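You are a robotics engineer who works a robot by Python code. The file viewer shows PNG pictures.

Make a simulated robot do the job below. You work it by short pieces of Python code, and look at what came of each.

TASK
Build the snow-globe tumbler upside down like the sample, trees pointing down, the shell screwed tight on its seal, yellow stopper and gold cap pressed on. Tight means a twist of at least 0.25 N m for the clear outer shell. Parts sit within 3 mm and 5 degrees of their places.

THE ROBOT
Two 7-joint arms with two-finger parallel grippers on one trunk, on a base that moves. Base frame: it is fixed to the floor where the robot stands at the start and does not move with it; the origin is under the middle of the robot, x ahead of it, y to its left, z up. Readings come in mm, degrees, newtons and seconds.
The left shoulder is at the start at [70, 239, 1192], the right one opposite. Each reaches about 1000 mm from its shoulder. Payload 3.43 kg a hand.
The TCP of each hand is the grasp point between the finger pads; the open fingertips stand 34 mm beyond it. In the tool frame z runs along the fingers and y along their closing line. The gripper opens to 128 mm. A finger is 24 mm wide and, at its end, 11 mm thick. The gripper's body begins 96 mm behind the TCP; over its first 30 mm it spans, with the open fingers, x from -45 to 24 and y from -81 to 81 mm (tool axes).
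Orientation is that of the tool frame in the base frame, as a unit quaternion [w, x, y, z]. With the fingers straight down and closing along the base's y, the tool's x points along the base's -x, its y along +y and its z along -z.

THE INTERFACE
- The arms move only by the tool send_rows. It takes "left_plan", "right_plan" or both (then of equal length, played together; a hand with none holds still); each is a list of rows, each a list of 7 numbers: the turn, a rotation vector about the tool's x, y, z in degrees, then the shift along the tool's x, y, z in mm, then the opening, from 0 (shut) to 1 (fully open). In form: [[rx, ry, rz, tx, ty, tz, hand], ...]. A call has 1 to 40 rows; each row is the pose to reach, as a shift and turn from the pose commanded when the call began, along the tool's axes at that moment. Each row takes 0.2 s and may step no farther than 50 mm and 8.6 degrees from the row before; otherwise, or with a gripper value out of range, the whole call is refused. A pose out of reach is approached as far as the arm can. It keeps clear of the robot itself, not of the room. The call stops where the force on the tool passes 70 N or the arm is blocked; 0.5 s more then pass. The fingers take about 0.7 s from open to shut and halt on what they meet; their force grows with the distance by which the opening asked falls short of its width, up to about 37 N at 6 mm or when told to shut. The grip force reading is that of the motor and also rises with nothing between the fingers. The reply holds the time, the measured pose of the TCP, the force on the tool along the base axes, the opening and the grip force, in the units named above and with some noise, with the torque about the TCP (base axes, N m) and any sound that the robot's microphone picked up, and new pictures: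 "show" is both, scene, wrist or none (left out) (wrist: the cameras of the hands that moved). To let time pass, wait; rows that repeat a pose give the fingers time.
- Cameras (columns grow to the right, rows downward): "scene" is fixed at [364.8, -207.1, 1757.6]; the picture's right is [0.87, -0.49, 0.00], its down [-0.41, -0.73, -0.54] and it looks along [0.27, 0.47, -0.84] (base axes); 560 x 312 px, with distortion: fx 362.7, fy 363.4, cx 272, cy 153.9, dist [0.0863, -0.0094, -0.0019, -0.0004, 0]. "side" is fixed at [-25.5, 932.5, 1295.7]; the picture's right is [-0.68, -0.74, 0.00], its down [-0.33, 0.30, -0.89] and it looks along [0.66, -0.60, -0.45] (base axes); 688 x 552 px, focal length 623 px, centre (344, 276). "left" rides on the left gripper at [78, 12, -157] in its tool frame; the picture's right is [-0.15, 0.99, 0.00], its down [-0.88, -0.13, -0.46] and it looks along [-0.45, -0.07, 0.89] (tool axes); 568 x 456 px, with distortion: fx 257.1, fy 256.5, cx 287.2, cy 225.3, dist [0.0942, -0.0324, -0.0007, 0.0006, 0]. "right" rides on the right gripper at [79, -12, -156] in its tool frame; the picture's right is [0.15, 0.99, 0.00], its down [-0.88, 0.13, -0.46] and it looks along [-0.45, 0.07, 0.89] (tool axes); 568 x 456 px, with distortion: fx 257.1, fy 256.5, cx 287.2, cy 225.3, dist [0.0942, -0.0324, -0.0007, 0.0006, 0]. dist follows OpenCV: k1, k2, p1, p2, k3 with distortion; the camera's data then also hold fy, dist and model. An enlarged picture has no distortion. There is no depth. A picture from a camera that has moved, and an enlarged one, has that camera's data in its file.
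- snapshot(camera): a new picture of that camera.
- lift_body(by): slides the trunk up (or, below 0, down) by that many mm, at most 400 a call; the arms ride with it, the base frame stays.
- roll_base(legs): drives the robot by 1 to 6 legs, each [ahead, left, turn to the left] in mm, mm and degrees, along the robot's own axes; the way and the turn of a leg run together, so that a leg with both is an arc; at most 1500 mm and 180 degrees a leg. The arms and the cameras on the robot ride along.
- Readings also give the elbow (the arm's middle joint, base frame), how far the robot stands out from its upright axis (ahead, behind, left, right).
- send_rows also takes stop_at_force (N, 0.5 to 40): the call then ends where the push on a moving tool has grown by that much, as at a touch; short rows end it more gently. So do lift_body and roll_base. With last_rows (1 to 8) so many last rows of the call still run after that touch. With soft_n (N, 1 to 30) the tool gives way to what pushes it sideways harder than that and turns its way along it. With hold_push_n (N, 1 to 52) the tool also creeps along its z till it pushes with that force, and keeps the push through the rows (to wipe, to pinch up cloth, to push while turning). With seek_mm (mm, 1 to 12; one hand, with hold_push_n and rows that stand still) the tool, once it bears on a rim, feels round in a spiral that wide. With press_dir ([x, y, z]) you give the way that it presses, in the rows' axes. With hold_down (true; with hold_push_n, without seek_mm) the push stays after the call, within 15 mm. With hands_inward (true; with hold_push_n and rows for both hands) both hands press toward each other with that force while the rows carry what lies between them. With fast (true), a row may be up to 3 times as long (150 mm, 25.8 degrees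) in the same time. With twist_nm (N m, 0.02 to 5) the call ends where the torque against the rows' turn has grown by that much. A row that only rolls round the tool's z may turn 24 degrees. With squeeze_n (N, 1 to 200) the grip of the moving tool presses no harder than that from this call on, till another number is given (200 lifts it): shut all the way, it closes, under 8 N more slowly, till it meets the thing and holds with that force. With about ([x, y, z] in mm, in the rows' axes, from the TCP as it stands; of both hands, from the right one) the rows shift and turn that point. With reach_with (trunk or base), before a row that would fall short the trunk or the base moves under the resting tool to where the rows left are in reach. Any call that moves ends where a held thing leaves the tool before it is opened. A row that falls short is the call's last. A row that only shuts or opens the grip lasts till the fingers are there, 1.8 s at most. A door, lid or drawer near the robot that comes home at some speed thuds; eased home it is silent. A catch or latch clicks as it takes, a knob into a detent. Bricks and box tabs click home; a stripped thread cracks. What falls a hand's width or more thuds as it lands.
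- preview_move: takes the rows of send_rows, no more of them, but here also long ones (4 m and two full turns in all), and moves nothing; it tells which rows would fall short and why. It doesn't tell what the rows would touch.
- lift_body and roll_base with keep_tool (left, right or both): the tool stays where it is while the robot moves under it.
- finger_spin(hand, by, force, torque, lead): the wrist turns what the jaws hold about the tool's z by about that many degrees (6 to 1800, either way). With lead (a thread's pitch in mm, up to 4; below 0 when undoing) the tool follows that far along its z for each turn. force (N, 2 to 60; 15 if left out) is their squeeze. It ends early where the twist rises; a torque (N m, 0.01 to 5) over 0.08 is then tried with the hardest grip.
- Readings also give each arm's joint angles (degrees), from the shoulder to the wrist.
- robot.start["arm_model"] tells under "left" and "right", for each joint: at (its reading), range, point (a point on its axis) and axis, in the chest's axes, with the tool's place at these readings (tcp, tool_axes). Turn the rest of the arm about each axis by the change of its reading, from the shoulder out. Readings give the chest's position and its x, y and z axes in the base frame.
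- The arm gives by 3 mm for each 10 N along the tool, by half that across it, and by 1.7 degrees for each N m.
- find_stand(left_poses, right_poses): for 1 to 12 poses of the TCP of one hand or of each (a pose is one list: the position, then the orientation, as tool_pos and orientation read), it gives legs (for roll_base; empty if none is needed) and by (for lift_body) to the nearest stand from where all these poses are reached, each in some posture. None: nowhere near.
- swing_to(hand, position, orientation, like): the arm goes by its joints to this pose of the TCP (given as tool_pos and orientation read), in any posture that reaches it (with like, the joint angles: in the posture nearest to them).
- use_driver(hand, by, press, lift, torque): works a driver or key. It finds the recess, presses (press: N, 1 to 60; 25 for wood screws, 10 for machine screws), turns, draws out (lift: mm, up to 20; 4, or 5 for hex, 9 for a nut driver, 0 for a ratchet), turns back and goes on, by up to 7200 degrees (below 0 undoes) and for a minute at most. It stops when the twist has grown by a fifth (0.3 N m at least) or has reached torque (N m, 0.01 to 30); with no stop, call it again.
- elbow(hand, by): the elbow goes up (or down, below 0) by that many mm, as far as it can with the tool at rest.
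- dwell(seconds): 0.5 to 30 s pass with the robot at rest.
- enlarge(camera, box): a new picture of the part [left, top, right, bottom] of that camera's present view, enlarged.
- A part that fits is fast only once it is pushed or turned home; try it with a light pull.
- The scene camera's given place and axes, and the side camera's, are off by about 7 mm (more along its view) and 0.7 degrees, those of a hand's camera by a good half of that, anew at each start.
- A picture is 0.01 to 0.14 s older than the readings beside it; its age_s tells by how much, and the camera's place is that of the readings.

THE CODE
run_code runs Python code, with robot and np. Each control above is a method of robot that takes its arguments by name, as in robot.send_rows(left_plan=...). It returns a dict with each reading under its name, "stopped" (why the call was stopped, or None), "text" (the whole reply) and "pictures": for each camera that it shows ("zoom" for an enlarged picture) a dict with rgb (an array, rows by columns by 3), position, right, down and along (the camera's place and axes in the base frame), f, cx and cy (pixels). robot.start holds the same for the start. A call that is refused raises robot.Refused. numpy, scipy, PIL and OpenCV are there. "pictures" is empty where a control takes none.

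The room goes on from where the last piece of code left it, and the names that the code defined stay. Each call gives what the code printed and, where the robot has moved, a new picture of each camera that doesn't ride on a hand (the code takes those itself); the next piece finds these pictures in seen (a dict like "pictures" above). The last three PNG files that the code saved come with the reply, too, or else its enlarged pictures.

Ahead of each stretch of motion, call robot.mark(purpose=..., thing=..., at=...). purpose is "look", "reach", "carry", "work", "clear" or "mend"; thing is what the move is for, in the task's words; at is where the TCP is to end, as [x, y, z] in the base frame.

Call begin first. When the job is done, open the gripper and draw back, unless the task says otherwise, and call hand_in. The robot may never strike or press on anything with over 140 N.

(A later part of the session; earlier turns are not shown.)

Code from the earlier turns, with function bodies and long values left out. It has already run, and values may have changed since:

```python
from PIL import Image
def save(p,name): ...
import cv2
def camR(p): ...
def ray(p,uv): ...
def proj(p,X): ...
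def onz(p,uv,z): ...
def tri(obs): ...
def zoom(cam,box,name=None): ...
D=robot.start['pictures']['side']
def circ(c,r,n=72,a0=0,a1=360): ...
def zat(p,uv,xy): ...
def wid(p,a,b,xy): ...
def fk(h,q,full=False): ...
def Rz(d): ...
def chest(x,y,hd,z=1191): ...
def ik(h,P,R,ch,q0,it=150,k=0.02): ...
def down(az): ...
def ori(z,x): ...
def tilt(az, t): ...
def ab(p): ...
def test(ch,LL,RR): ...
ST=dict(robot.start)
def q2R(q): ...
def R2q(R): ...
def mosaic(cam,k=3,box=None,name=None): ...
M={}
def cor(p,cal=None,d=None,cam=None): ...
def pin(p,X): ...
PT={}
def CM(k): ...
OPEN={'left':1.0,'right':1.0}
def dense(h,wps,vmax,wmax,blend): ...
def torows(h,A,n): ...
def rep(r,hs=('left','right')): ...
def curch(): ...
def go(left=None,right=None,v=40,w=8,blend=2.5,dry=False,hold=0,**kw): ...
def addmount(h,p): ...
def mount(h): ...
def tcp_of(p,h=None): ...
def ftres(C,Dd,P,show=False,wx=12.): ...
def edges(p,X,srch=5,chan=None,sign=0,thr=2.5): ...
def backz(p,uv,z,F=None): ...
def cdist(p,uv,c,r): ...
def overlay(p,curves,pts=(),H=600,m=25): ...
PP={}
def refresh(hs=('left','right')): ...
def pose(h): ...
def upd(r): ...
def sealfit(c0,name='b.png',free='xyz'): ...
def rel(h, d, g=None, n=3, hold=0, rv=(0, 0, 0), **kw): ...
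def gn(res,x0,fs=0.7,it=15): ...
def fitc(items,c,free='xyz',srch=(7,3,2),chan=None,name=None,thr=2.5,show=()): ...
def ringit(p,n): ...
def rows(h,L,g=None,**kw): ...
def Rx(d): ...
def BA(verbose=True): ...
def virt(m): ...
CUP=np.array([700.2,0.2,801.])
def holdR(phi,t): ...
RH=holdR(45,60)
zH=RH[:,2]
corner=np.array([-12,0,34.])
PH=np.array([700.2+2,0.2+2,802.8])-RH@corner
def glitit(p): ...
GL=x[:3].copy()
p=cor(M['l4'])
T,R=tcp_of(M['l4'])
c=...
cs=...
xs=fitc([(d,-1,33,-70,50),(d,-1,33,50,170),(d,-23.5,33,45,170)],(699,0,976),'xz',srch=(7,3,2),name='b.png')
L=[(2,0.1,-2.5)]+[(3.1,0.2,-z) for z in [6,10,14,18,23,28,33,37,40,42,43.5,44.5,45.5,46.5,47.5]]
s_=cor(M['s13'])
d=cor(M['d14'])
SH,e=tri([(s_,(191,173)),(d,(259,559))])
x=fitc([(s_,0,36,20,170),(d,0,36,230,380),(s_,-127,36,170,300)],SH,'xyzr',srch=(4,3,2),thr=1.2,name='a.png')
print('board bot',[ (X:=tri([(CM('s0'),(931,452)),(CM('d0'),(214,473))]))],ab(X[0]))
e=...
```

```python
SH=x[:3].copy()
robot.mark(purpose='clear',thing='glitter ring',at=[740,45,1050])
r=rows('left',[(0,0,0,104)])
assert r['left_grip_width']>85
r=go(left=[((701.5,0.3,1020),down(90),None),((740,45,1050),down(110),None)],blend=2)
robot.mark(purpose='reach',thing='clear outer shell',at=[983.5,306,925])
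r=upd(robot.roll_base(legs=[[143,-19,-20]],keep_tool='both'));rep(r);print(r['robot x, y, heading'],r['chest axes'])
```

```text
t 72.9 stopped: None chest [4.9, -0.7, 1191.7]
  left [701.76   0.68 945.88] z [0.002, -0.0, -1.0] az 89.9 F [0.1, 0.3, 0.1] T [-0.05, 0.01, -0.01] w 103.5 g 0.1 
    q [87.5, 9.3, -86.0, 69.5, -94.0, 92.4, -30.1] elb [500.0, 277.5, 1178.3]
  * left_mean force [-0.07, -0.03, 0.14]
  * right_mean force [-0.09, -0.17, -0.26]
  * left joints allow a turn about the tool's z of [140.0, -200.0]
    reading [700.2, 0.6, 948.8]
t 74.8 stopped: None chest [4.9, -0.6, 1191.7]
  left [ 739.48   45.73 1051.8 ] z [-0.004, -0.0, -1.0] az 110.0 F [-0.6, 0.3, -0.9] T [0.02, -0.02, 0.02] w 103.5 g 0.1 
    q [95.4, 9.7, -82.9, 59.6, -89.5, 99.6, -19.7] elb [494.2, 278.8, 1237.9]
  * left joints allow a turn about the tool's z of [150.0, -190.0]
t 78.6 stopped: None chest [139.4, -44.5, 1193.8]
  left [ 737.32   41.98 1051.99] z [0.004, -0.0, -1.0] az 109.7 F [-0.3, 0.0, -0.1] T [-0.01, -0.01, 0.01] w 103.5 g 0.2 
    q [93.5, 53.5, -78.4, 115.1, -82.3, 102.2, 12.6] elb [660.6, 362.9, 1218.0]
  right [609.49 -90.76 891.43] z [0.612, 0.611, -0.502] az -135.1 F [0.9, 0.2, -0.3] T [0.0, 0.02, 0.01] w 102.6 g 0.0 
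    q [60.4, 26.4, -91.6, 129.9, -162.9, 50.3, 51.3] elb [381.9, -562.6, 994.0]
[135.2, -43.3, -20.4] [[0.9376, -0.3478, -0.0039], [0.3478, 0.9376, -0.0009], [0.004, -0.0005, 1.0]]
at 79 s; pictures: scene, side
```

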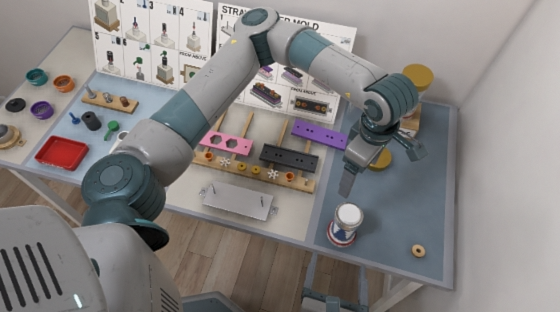

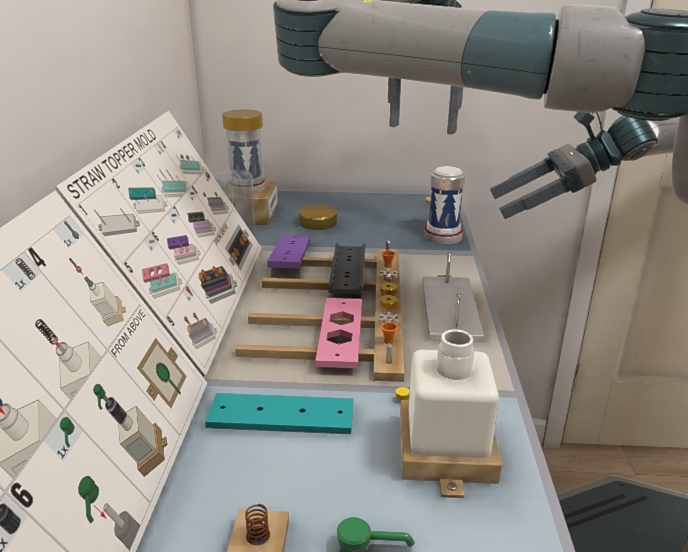

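```python
m=mosaic('right',4,[220,110,362,224]);p=cor(m);T,R=tcp_of(m)
def cupR(p,c0,name=None,free='xy'): return fitc([(p,0,38,160,290),(p,14,38.2,150,300),(p,17,38.2,110,135),(p,17,38.2,315,340)],c0,free,srch=(6,3,2),name=name,show=[(28,33)])
c=cupR(p,CUP,'a.png');print(c[:3]-T)
PH=np.array([c[0]+2,c[1]+2,802.8])-RH@corner
lw=[((960,283,1045),down(135),100),((SH[0],SH[1],1025),None,None,20),((SH[0],SH[1],985),None,None,20)]
rw=[(PH-zH*24,RH,None)]
go(left=lw,right=rw,dry=True)
```

```text
fit [701.92   0.34 801.     0.  ] [(43, -0.13, 0.17), (11, 1.56, 1.56), (7, -0.5, 0.5), (7, -0.07, 0.18)]
[ 92.43  91.11 -90.43]
l 2 [ 783.   91. 1051.] [ 0. -0. -1.] e 0.0 [105.  58. -96. 107. -80.  94.   4.] elb [ 636.  395. 1258.] wr [ 782.   91. 1287.]
l 5 [ 862.  177. 1048.] [ 0.  0. -1.] e 0.0 [ 108.   61. -102.   91.  -81.   93.   -6.] elb [ 621.  414. 1260.] wr [ 862.  177. 1284.]
l 8 [ 941.  262. 1045.] [ 0.  0. -1.] e 0.0 [ 106.   59. -104.   68.  -82.   93.  -18.] elb [ 632.  399. 1257.] wr [ 941.  262. 1281.]
l 11 [ 981.  304. 1017.] [ 0. -0. -1.] e 0.0 [ 101.   55. -103.   53.  -83.   91.  -27.] elb [ 651.  374. 1241.] wr [ 981.  304. 1253.]
l 14 [983. 306. 985.] [ 0. -0. -1.] e 0.0 [  97.   55. -101.   52.  -84.   89.  -28.] elb [ 653.  375. 1223.] wr [ 984.  306. 1221.]
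r 2 [615. -86. 887.] [ 0.61  0.61 -0.5 ] e 0.0 [  40.   22.  -68.  128. -153.   58.   24.] elb [ 324. -511.  888.] wr [ 470. -230. 1006.]
r 5 [630. -71. 876.] [ 0.61  0.61 -0.5 ] e 0.0 [  31.   16.  -59.  124. -151.   62.   12.] elb [ 303. -458.  844.] wr [ 485. -215.  994.]
r 8 [652. -49. 858.] [ 0.61  0.61 -0.5 ] e 0.0 [  28.   10.  -56.  118. -152.   61.    5.] elb [ 301. -414.  826.] wr [ 508. -193.  976.]
r 11 [667. -34. 846.] [ 0.61  0.61 -0.5 ] e 0.0 [  27.    7.  -55.  114. -152.   60.    2.] elb [ 304. -392.  820.] wr [ 523. -178.  964.]
r 14 [673. -29. 842.] [ 0.61  0.61 -0.5 ] e 0.0 [  26.    6.  -55.  112. -152.   60.    1.] elb [ 305. -384.  819.] wr [ 528. -173.  960.]
15 every row is in reach
at 79 s; pictures: scene, side, a.png
```

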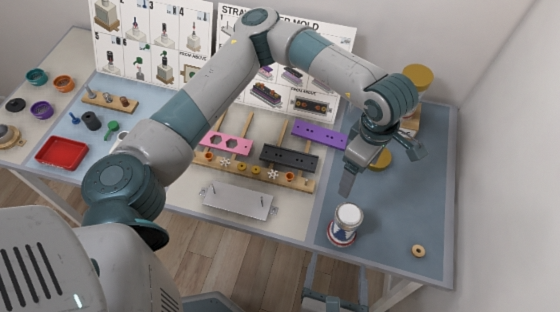

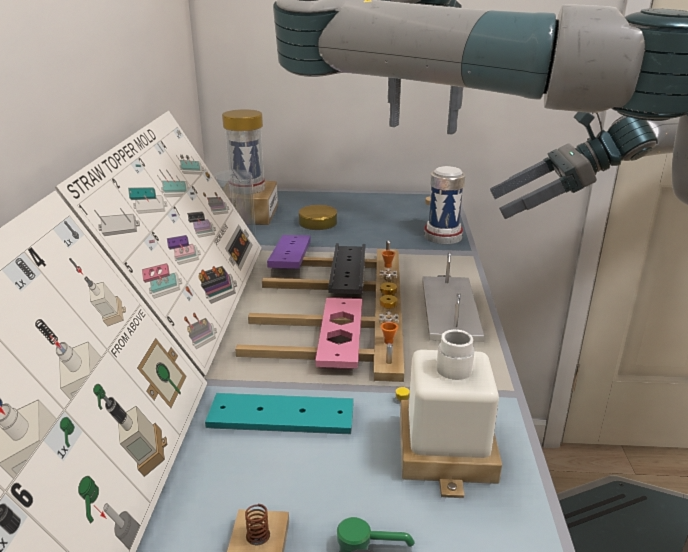

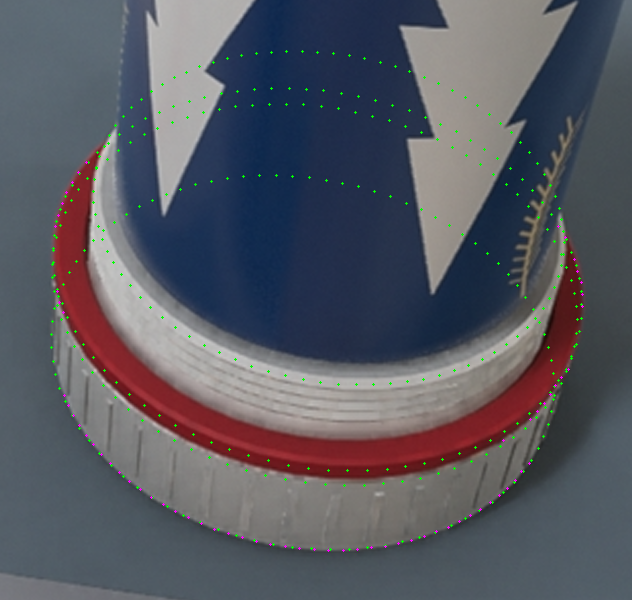

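```python
r=go(left=lw,right=rw,hold=1)
M['l5']=mosaic('left',2.5,[100,0,480,310],'a.png')
M['r14']=mosaic('right',3,[190,110,379,262],'b.png')
M['d15']=mosaic('side',3,[130,0,359,220],'c.png')
```

```text
t 82.8 stopped: None chest [140.0, -41.8, 1193.5]
  left [983.28 306.46 985.66] z [0.004, 0.003, -1.0] az 134.7 F [0.6, 0.0, 0.6] T [0.05, 0.02, -0.04] w 100.5 g 0.0 
    q [88.2, 56.5, -79.5, 55.8, -96.2, 96.6, -26.0] elb [644.9, 382.6, 1192.1]
  right [672.37 -25.9  841.56] z [0.612, 0.611, -0.502] az -135.1 F [-0.3, 0.3, 0.1] T [0.01, 0.01, -0.02] w 102.6 g 0.1 
    q [52.8, 15.7, -86.6, 113.3, -161.4, 46.3, 41.6] elb [403.5, -487.8, 938.6]
  * left joints allow a turn about the tool's z of [140.0, -200.0]
  * right joints allow a turn about the tool's z of [150.0, -220.0]
at 83 s; pictures: scene, side, a.png, b.png, c.png
```

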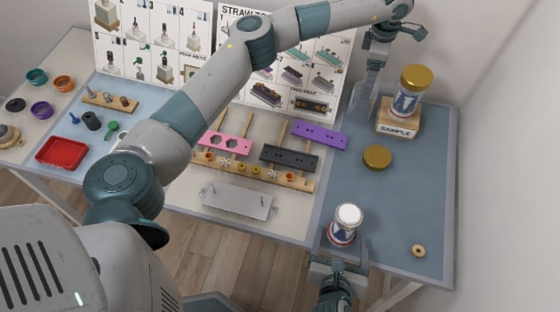

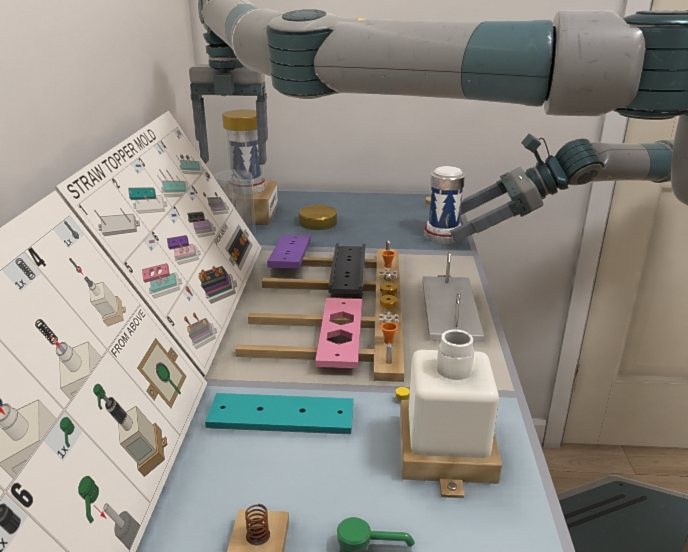

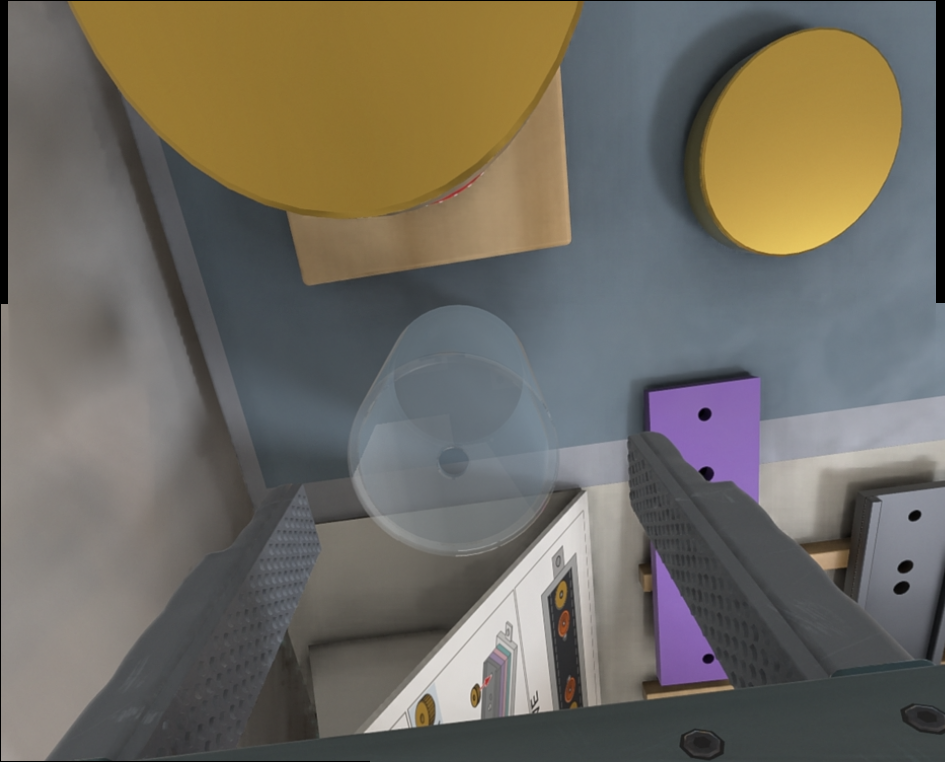

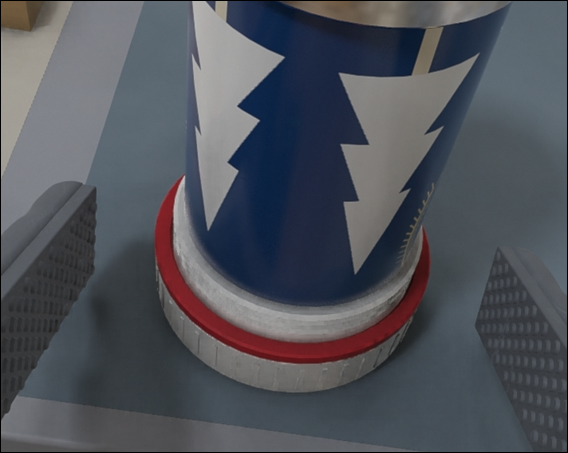

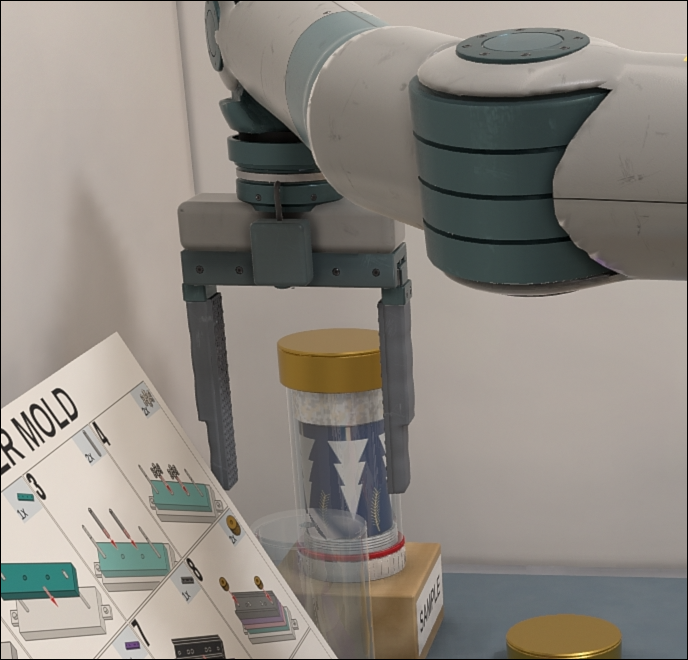

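```python
p=cor(M['l5']);T,R=tcp_of(M['l5'])
h0=onz(p,(454,461),928);print(h0)
def shellit(p,n): return [(p,-0.5,37,n+100,n+260),(p,-127,37,n-50,n+50),(p,-127,33.6,n+120,n+240),(p,0,5,n+100,n+260)]
x=fitc(shellit(p,-45),h0,'xyz',srch=(4,3,2),thr=1.2,name='a.png');dL=x[:3]-T;print(dL,ST['left_tool_pos'])
CAPf=fitc([(p,0,40.2,140,330)],PT['cap'],'xy',srch=(8,3,2))
p=cor(M['r14']);T,R=tcp_of(M['r14'])
def cupR(p,c0,name=None,free='xy'): return fitc([(p,0,38,160,290),(p,14.3,38.1,150,300),(p,16.5,38.1,110,135),(p,16.5,38.1,315,340)],c0,free,srch=(6,3,2),name=name,show=[(28,33)])
c=cupR(p,(702,1,801),'b.png','xyz');print(c[:3]-T,ab(c[:3]-T),ST['right_tool_pos'])
M['d16']=mosaic('side',8,[412,190,498,259]);d=cor(M['d16']);im=M['d16']['rgb'].copy()
for sx in(-12,12):
    for y in(-51.3,-62.3):
        u=pin(d,T+R@[sx,y,34])[0];cv2.circle(im,(int(u[0]),int(u[1])),2,(0,255,0),-1)
Image.fromarray(im).save('c.png')
```

```text
[988.9  307.46 928.  ]
fit [988.5  308.6  926.35   0.  ] [(52, -0.01, 0.28), (33, -0.23, 0.26), (32, 0.61, 0.61), (52, -0.27, 0.53)]
[  5.23   2.14 -59.31] [979.7, 307.2, 986.9]
fit [933.4  143.9  825.83   0.  ] [(63, 0.11, 0.35)]
fit [701.33   2.51 802.54   0.  ] [(36, -0.52, 0.73), (39, 0.2, 0.26), (7, 0.27, 0.27), (2, -1.06, 1.06)]
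[ 28.96  28.4  -39.02] [ 40.56  -0.39 -39.02] [671.0, -29.3, 842.5]
at 83 s; pictures: a.png, b.png, c.png
```

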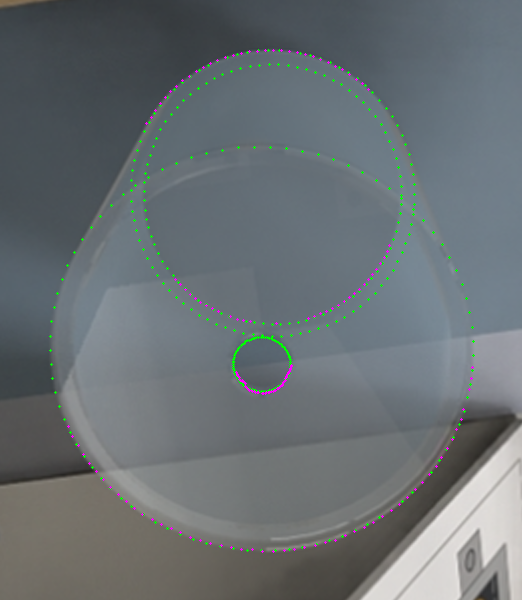

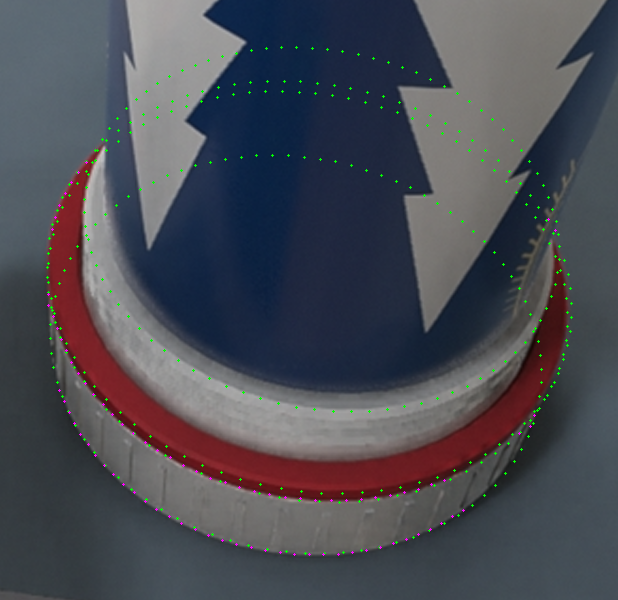

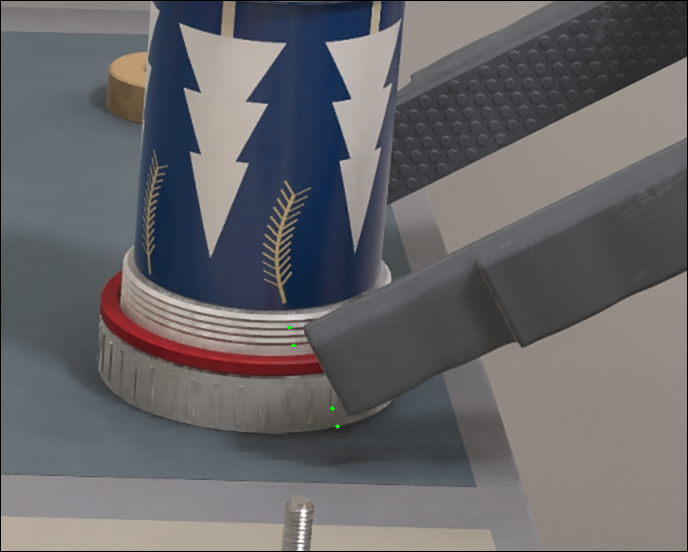

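```python
def rows2(LL,LR,**kw):
    pl={}
    for h,L in(('left',LL),('right',LR)):
        P,R=pose(h);pl[h+'_plan']=[]
        for d_ in L:
            if len(d_)>3: OPEN[h]=d_[3]/128
            pl[h+'_plan'].append([0.,0.,0.]+[float(a) for a in R.T@np.array(d_[:3],float)]+[float(OPEN[h])])
    r=upd(robot.send_rows(**pl,**kw));rep(r);return r
zs=[3,8,13,18,23,28,33,38,43,48,53,58,62,65];n=len(zs)
LL=[(5.2*min(1,(i+1)/3),2.1*min(1,(i+1)/3),-z) for i,z in enumerate(zs)]
dR=np.array([22*.7071+0.3,22*.7071-0.3,-10.8])
LR=[tuple(dR*(1-np.cos(np.pi*(i+1)/n))/2) for i in range(n)]
r=rows2(LL,LR,stop_at_force=4)
M['l6']=mosaic('left',3,[190,90,379,292]);p=cor(M['l6']);T,R=tcp_of(M['l6'])
x=fitc(shellit(p,-45),T+[0,0,6],'xyz',srch=(8,4,2),thr=1.2,name='a.png');dL=x[:3]-T;print(dL)
M['r15']=mosaic('right',3,[190,130,379,282]);p=cor(M['r15']);T,R=tcp_of(M['r15'])
c=cupR(p,T+[13,13,-29],'b.png','xyz');print(ab(c[:3]-T))
M['d17']=mosaic('side',8,[412,190,498,259],'c.png')
```

```text
t 86.2 stopped: None chest [140.1, -41.7, 1193.9]
  left [987.94 308.12 920.95] z [0.003, 0.002, -1.0] az 134.7 F [-0.4, 0.1, 0.3] T [-0.01, 0.03, -0.04] w 100.5 g 0.2 
    q [82.2, 55.5, -79.7, 53.4, -96.2, 90.3, -27.4] elb [650.0, 376.7, 1162.1]
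  right [687.4  -13.64 830.92] z [0.612, 0.609, -0.504] az -135.2 F [0.7, 1.0, 0.6] T [0.0, -0.03, 0.02] w 102.6 g 0.0 
    q [53.1, 13.1, -87.3, 108.9, -161.6, 44.5, 41.7] elb [413.0, -471.7, 940.2]
  * left joints allow a turn about the tool's z of [140.0, -200.0]
  * right joints allow a turn about the tool's z of [140.0, -220.0]
fit [987.25 308.44 925.7    0.  ] [(44, 0.37, 0.39), (33, -0.33, 0.34), (12, 0.42, 0.57), (42, -0.36, 0.39)]
[-0.69  0.32  4.75]
fit [701.29   0.8  800.11   0.  ] [(43, -0.77, 1.01), (49, 0.23, 0.23), (8, -0.2, 0.2), (5, 0.3, 0.3)]
[ 20.04   0.39 -30.8 ]
at 86 s; pictures: scene, side, a.png, b.png, c.png
```

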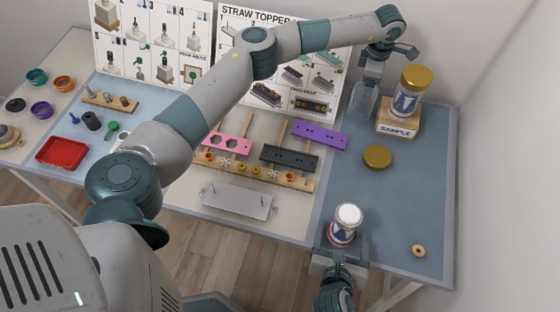

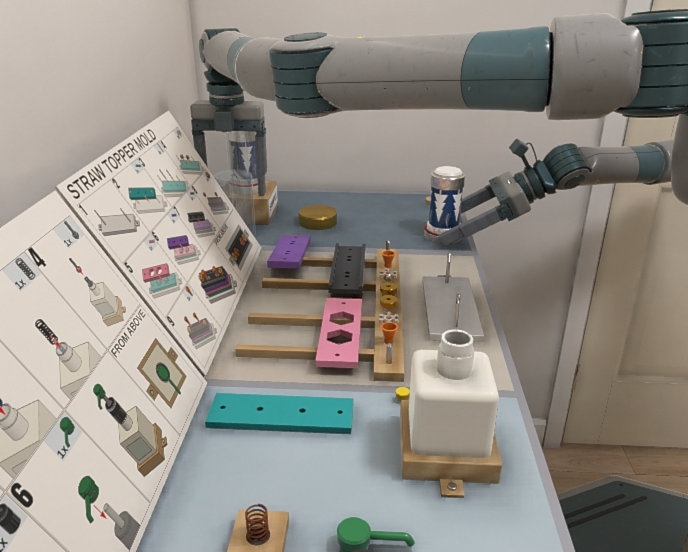

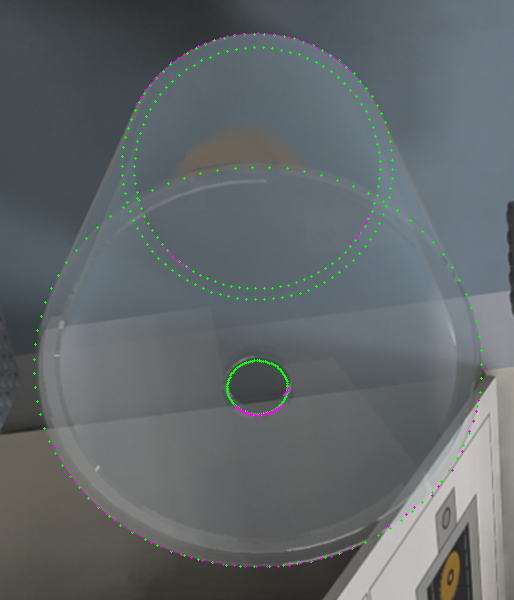

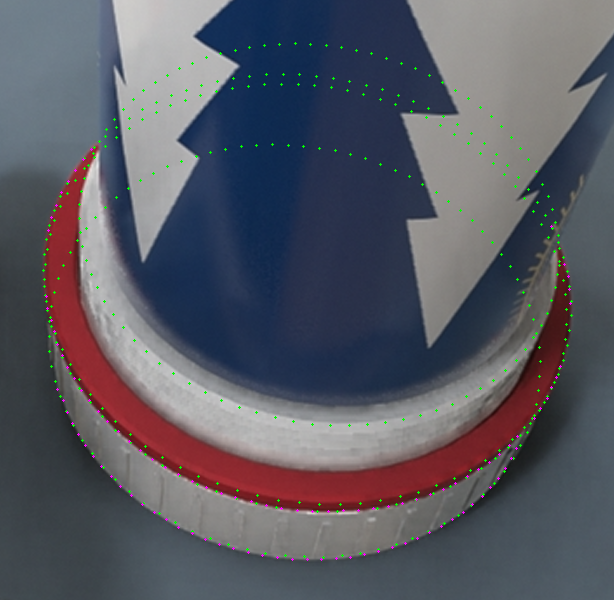

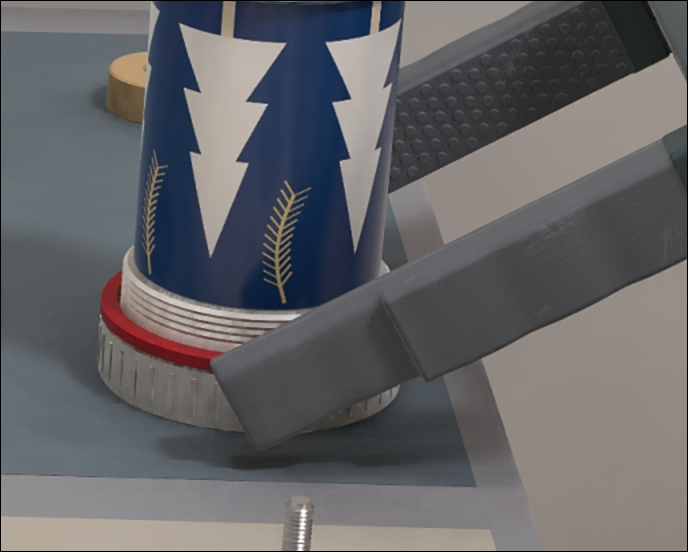

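```python
r=rows('left',[(-0.6,0.3,0,86)]*2+[(-0.6,0.3,0,0)]*2,squeeze_n=15)
assert 70<r['left_grip_width']<76 and r['left_finger_force']>10
M['l7']=mosaic('left',3,[190,90,379,292]);p,F=virt(M['l7'])
x=fitc(shellit(p,180),(0,0,5),'xyz',srch=(6,4,2),thr=1.2,name='a.png');SHL=x[:3].copy()
Pl,Rl=pose('left');CUP=np.array([702.5,1.0,801])
lw=[(Pl+[0,0,75],down(135),None,25),((900,215,1075),down(150),None),(CUP+[10,10,300],down(250),None),(CUP+[0,0,290],None,None,15),(CUP+[0,0,270],None,None,12)]
go(left=lw,dry=True)
```

```text
t 88.6 stopped: None chest [140.2, -41.6, 1193.9]
  left [988.61 308.18 920.45] z [-0.006, 0.0, -1.0] az 134.9 F [-0.9, -0.1, -0.2] T [0.02, 0.0, -0.01] w 74.2 g 15.5 
    q [82.3, 55.2, -79.7, 52.8, -96.0, 90.7, -27.7] elb [651.4, 376.4, 1163.6]
  * left_mean force [-0.15, -0.1, -0.09]
  * right_mean force [-0.16, -0.34, 0.23]
  * left joints allow a turn about the tool's z of [140.0, -200.0]
    reading [986.1, 308.3, 922.6]
fit [ 0.38 -0.08  5.38  0.  ] [(47, 0.36, 0.37), (33, -0.75, 0.75), (12, 0.01, 0.65), (42, -0.56, 0.57)]
l 2 [989. 308. 963.] [-0.  0. -1.] e 0.0 [ 90.  54. -88.  51. -91.  91. -29.] elb [ 657.  373. 1193.] wr [ 989.  308. 1199.]
l 5 [ 949.  267. 1031.] [ 0. -0. -1.] e 0.0 [100.  58. -96.  66. -86.  95. -10.] elb [ 639.  398. 1236.] wr [ 949.  267. 1267.]
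l 8 [ 887.  201. 1076.] [ 0. -0. -1.] e 0.0 [ 110.   60. -103.   84.  -81.   96.   21.] elb [ 625.  410. 1271.] wr [ 888.  201. 1312.]
l 11 [ 843.  153. 1083.] [ 0.  0. -1.] e 0.0 [ 114.   59. -105.   94.  -78.   94.   55.] elb [ 623.  407. 1286.] wr [ 843.  153. 1319.]
l 14 [ 798.  104. 1089.] [ 0.  0. -1.] e 0.0 [ 116.   57. -106.  103.  -75.   93.   89.] elb [ 627.  395. 1300.] wr [ 799.  104. 1325.]
l 17 [ 754.   56. 1095.] [ 0.  0. -1.] e 0.0 [ 118.   53. -106.  110.  -72.   90.  123.] elb [ 636.  373. 1319.] wr [ 754.   56. 1331.]
l 20 [ 713.   11. 1097.] [ 0.  0. -1.] e 0.0 [ 121.   47. -110.  115.  -69.   86.  151.] elb [ 642.  342. 1347.] wr [ 713.   11. 1333.]
l 23 [ 702.    1. 1073.] [ 0.  0. -1.] e 0.0 [ 121.   46. -112.  117.  -71.   82.  156.] elb [ 647.  332. 1347.] wr [ 703.    1. 1309.]
l 24 [ 702.    1. 1071.] [ 0.  0. -1.] e 0.0 [ 121.   46. -112.  117.  -71.   82.  156.] elb [ 647.  332. 1346.] wr [ 703.    1. 1307.]
25 every row is in reach
at 89 s; pictures: scene, side, a.png
```

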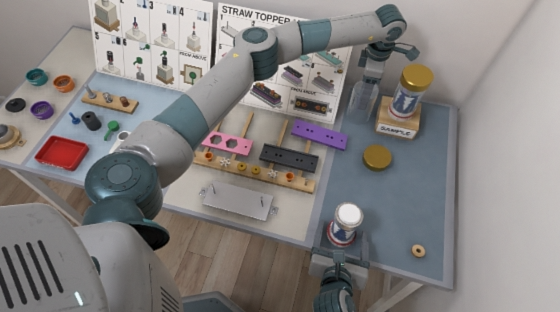

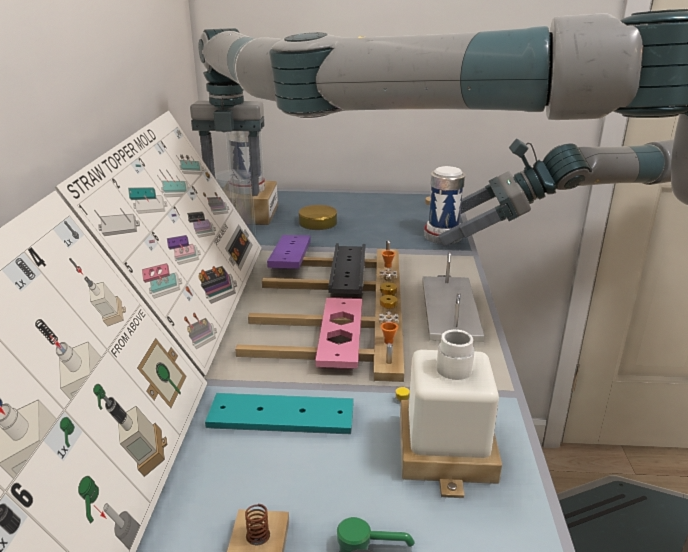

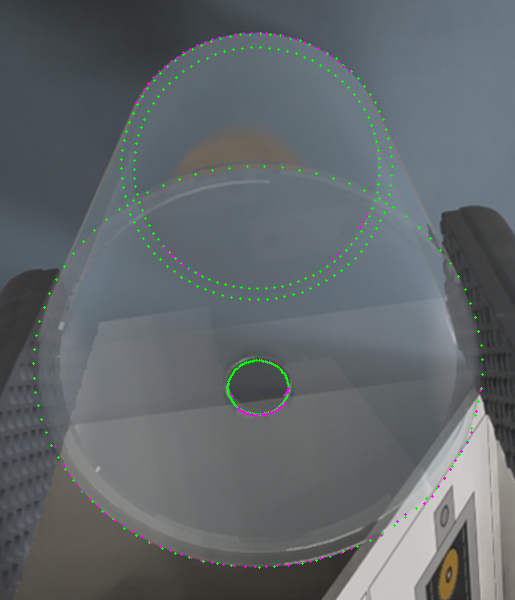

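```python
PP['left']=(np.array([987.4,308.3,921.3]),ori([0.001,0.0015,-1],down(134.8)[:,0]))
robot.mark(purpose='carry',thing='clear outer shell',at=[702,1,945])
r=go(left=lw,hold=1)
M['l8']=mosaic('left',3,[190,60,379,292],'a.png')
M['d18']=mosaic('side',6,[390,85,504,245],'b.png')
M['r16']=mosaic('right',2,[160,0,444,228],'c.png');print(q2R(ST['left_orientation'])[:,2],ST['left_tool_pos'])
```

```text
t 94.0 stopped: None chest [139.3, -43.3, 1191.1]
  left [ 700.43   -0.57 1071.91] z [-0.001, 0.004, -1.0] az -109.8 F [-0.6, 0.2, -1.2] T [-0.01, 0.03, 0.01] w 74.2 g 15.1 
    q [101.1, 48.2, -84.8, 117.8, -77.2, 98.5, 161.4] elb [670.8, 331.2, 1254.2]
  * left joints allow a turn about the tool's z of [330.0, -10.0]
[-0.  0. -1.] [701.2, -2.0, 1071.8]
at 94 s; pictures: scene, side, a.png, b.png, c.png
```

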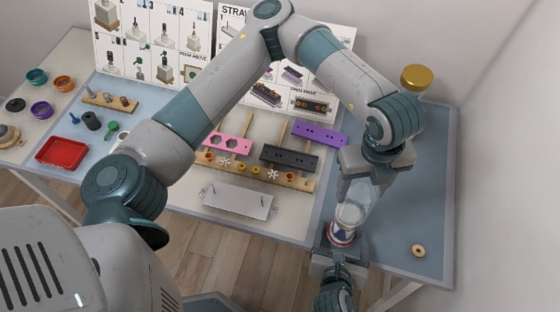

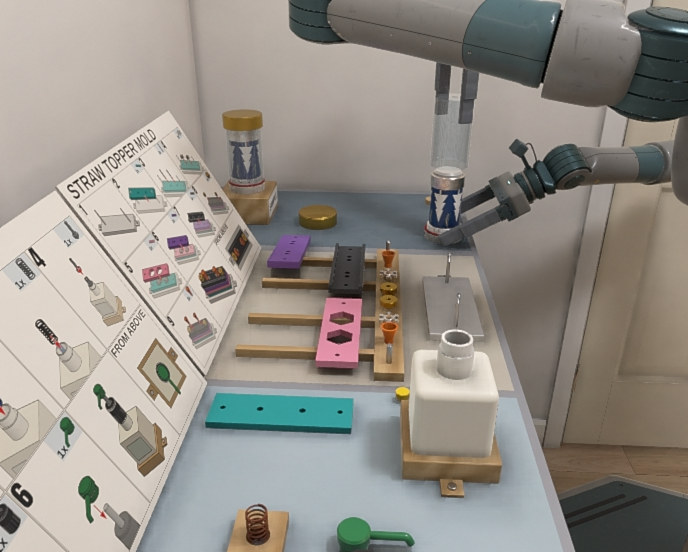

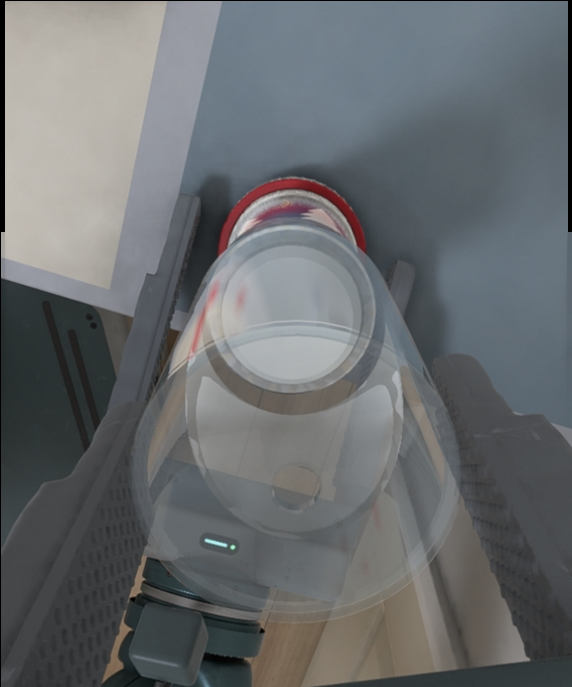

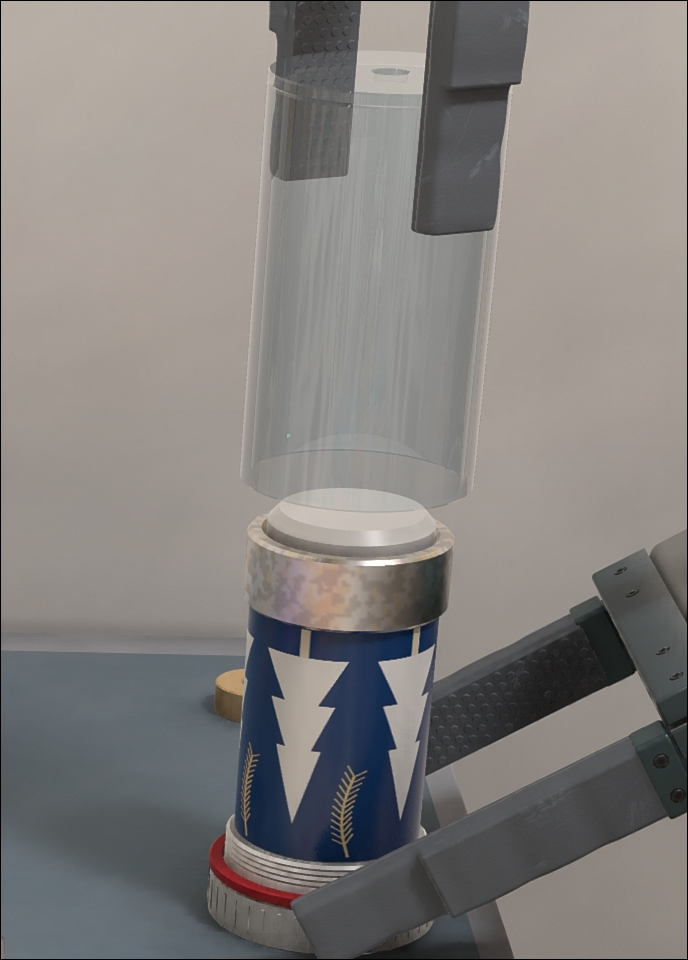

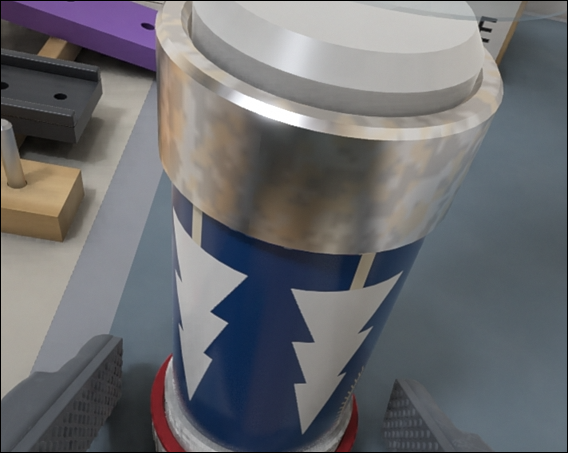

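```python
def meas_shell(zb,names=('a.png','b.png')):
    m=mosaic('left',6,[240,128,334,204]);p=cor(m);T,R=tcp_of(m);n=np.degrees(np.arctan2(R[1,0],R[0,0]))
    x=fitc([(p,-127,37.2,n-50,n+50),(p,-127,33.8,n+130,n+230)],T+R@down(0).T@(SHL+[0,0,-127])+[0,0,127],'xy',srch=(5,3,2),thr=1.2)
    zc=x[2]-127-zb
    c=fitc([(p,133,27,n+100,n+260),(p,138,23,n+100,n+260)],onz(p,CU,zc+133)-[0,0,133],'xy',srch=(4,3,2),thr=1.0,name=names[0],show=[(130,33)])
    print('hand: cup-shell',c[:2]-x[:2],'ab',ab(c-x)[:2])
    return x,c
d=cor(M['d18'])
g=fitc([(d,130,33,20,240),(d,107.5,33,60,210)],(700,0,801),'xz',srch=(5,3,2))
t_=fitc([(d,138,23,250,380),(d,133,27,10,50),(d,133,27,215,250)],(700,0,801),'xz',srch=(5,3,2))
b=fitc([(d,0,37.2,45,220),(d,0,33.8,250,380)],(699,0,951),'xz',srch=(7,3,2),thr=1,name='b.png',show=[(127,37.2),(127,5)])
print('hole',onz(d,(391,71.5),b[2]+127),zat(d,(391,71.5),b[:2]),ab(zat(d,(391,71.5),b[:2])-b[:3]))
print('side: glit-shell along a',(g[0]-b[0])*0.79,'zb',b[2]-g[2])
m=mosaic('left',6,[240,128,334,204]);CU=pin(cor(m),onz(cor(M['l8']),(292,321),934))[0]
x,c=meas_shell(b[2]-g[2])
```

```text
fit [700.     0.   802.03   0.  ] [(71, -0.0, 0.16), (20, 0.59, 0.6)]
fit [700.03   0.   802.43   0.  ] [(43, -0.0, 0.01), (8, 0.28, 1.25), (5, 0.7, 0.71)]
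fit [699.56   0.   950.46   0.  ] [(53, 0.23, 0.39), (40, 0.15, 0.27)]
hole [ 698.62   -0.21 1077.46] [ 698.87   -0.53 1077.39] [ -0.86   0.11 126.93]
side: glit-shell along a 0.3470585638152602 zb 148.43748754408387
fit [ 699.91   -0.01 1077.29    0.  ] [(22, 1.28, 1.28), (29, 0.98, 1.08)]
fit [699.34   0.75 801.86   0.  ] [(52, 0.63, 0.63), (53, -0.57, 0.57)]
hand: cup-shell [-0.58  0.76] ab [0.13 0.94]
at 94 s; pictures: b.png, a.png
```

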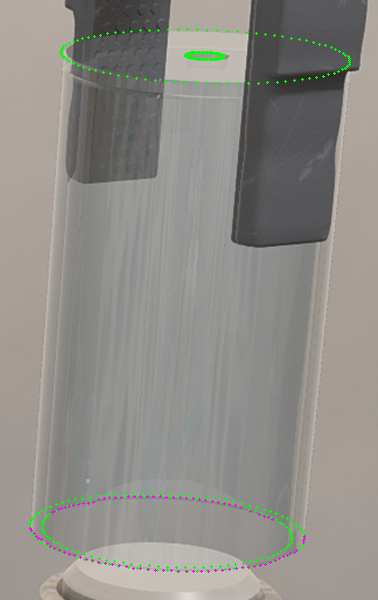

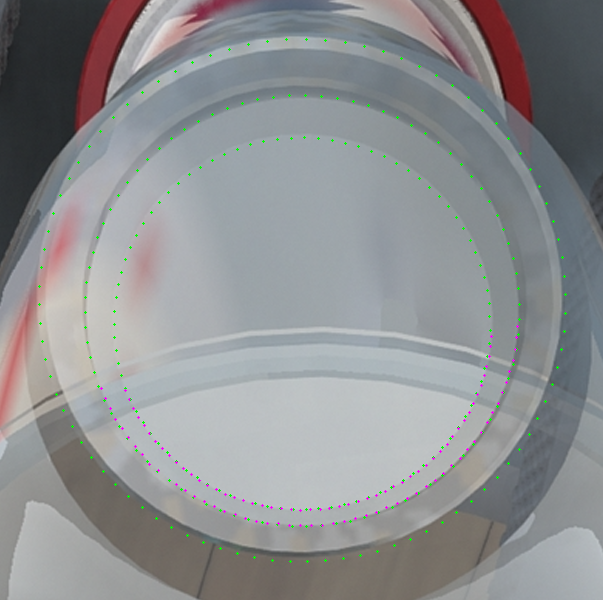

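```python
def rowsr(h,L,rv,**kw):
    P,R=pose(h);w=R.T@np.array(rv,float);pl=[]
    for d_ in L: pl.append([float(a) for a in np.r_[w,R.T@np.array(d_[:3],float),OPEN[h]]])
    r=upd(robot.send_rows(**{h+'_plan':pl},**kw));rep(r,[h]);print('    reading',r[h+'_tool_pos']);return r
PP['left']=(PP['left'][0],ori([0.001,0.003,-1],pose('left')[1][:,0]))
da,db=0.95,0.9;dx,dy=(da-db)*.7071,(da+db)*.7071
L=[(dx,dy,-z) for z in [3,7,11,14,16,18,20,23,27,35,45,55,65,75,85,95,105,112,116,118.5,120.5,122,123.5,125,126.5,128,129.5,131,132.5]]
r=rowsr('left',L,np.array([-.707,.707,0])*0.3,stop_at_force=4)
M['d19']=mosaic('side',6,[390,135,504,245],'b.png')
M['r17']=mosaic('right',3,[190,130,379,282],'c.png')
```

```text
t 101.4 stopped: stopped in row 27 (left hand): the force on the tool changed by as much as was asked; the commanded pose now lies on the row's line, as far along as the tool got chest [140.2, -43.4, 1190.4]
  left [700.65   0.67 945.14] z [-0.006, -0.005, -1.0] az -109.9 F [-0.1, -0.4, -2.7] T [-0.01, -0.02, 0.0] w 74.2 g 14.8 
    q [90.0, 49.8, -90.9, 120.5, -90.3, 88.9, 161.2] elb [672.0, 338.2, 1190.4]
  * left joints allow a turn about the tool's z of [330.0, -10.0]
  * stopped in row 27 (left hand) the force on the tool changed by as much as was asked; the commanded pose now lies on the row's line, as far along as the tool got
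    reading [702.3, 1.2, 947.0]
at 101 s; pictures: scene, side, b.png, c.png
```

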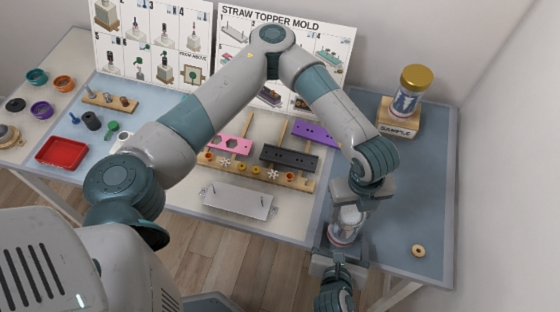

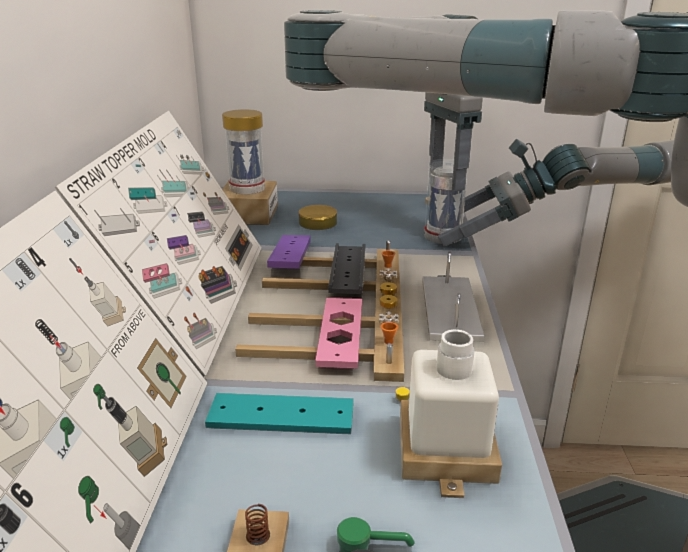

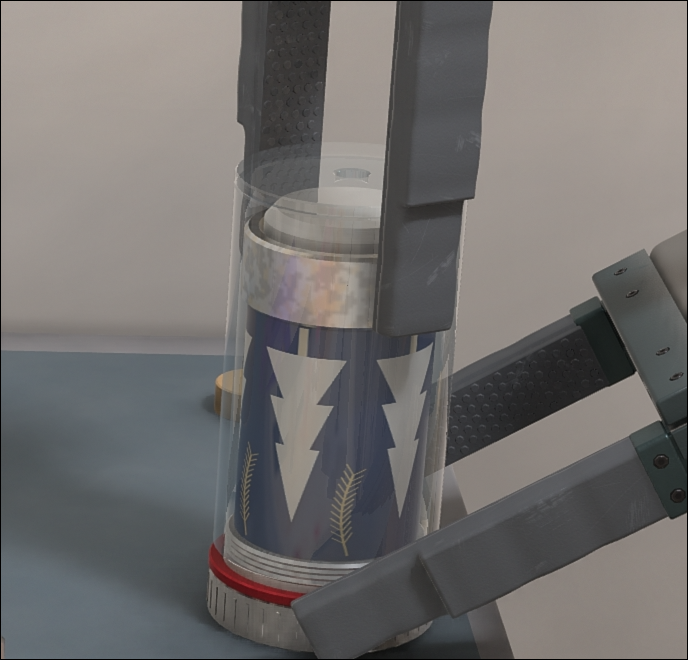

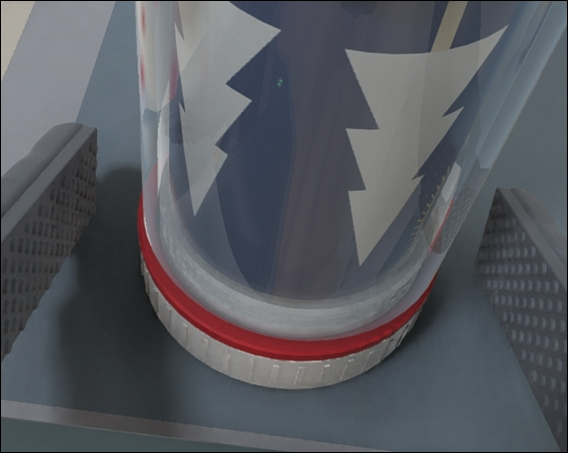

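```python
def shellz(name=None):
    m=mosaic('side',10,[414,148,482,203]);d=cor(m)
    g=fitc([(d,130,33,45,150),(d,107.5,33,60,150)],(700,0,802),'xz',srch=(5,3,2),thr=1.5)
    if name: save(m,name)
    return m,g
M['d20'],g=shellz('a.png')
p=cor(M['r17']);T,R=tcp_of(M['r17'])
c=cupR(p,T+[13,13,-30],None,'xyz');db=ab(c[:3]-T)[1];print(ab(c[:3]-T))
assert abs(db)<2.5
robot.mark(purpose='reach',thing='white cup collar (hold it)',at=[688,-14,830])
dv=(-db*.7071,db*.7071,-1.0)
r=rows('right',[(*dv,88)]*2+[(*dv,0)]*3,squeeze_n=16)
print(r['left_force'],r['left_torque'])
M['r18']=mosaic('right',4,[214,160,356,274],'b.png')
M['d21']=mosaic('side',10,[414,195,482,250],'c.png')
```

```text
fit [701.39   0.   802.53   0.  ] [(31, 0.04, 0.27), (13, -1.22, 1.28)]
fit [701.39   0.67 801.03   0.  ] [(43, -0.85, 0.86), (46, 0.24, 0.27), (4, 0.08, 0.21), (4, 0.32, 0.63)]
[ 19.77   0.05 -29.46]
t 103.5 stopped: None chest [140.0, -43.3, 1190.5]
  right [688.49 -12.83 829.9 ] z [0.616, 0.609, -0.499] az -135.2 F [1.9, -0.6, -0.3] T [0.03, 0.02, 0.0] w 76.2 g 13.5 
    q [53.0, 13.0, -87.2, 109.0, -161.8, 44.7, 41.6] elb [414.4, -472.2, 935.6]
  * left_mean force [-0.04, 0.96, -0.2]
  * right_mean force [0.3, -0.16, 0.16]
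  * right joints allow a turn about the tool's z of [140.0, -220.0]
    reading [687.0, -12.8, 832.7]
[-0.6, 1.4, 0.5] [0.07, -0.1, 0.01]
at 104 s; pictures: scene, side, a.png, b.png, c.png
```

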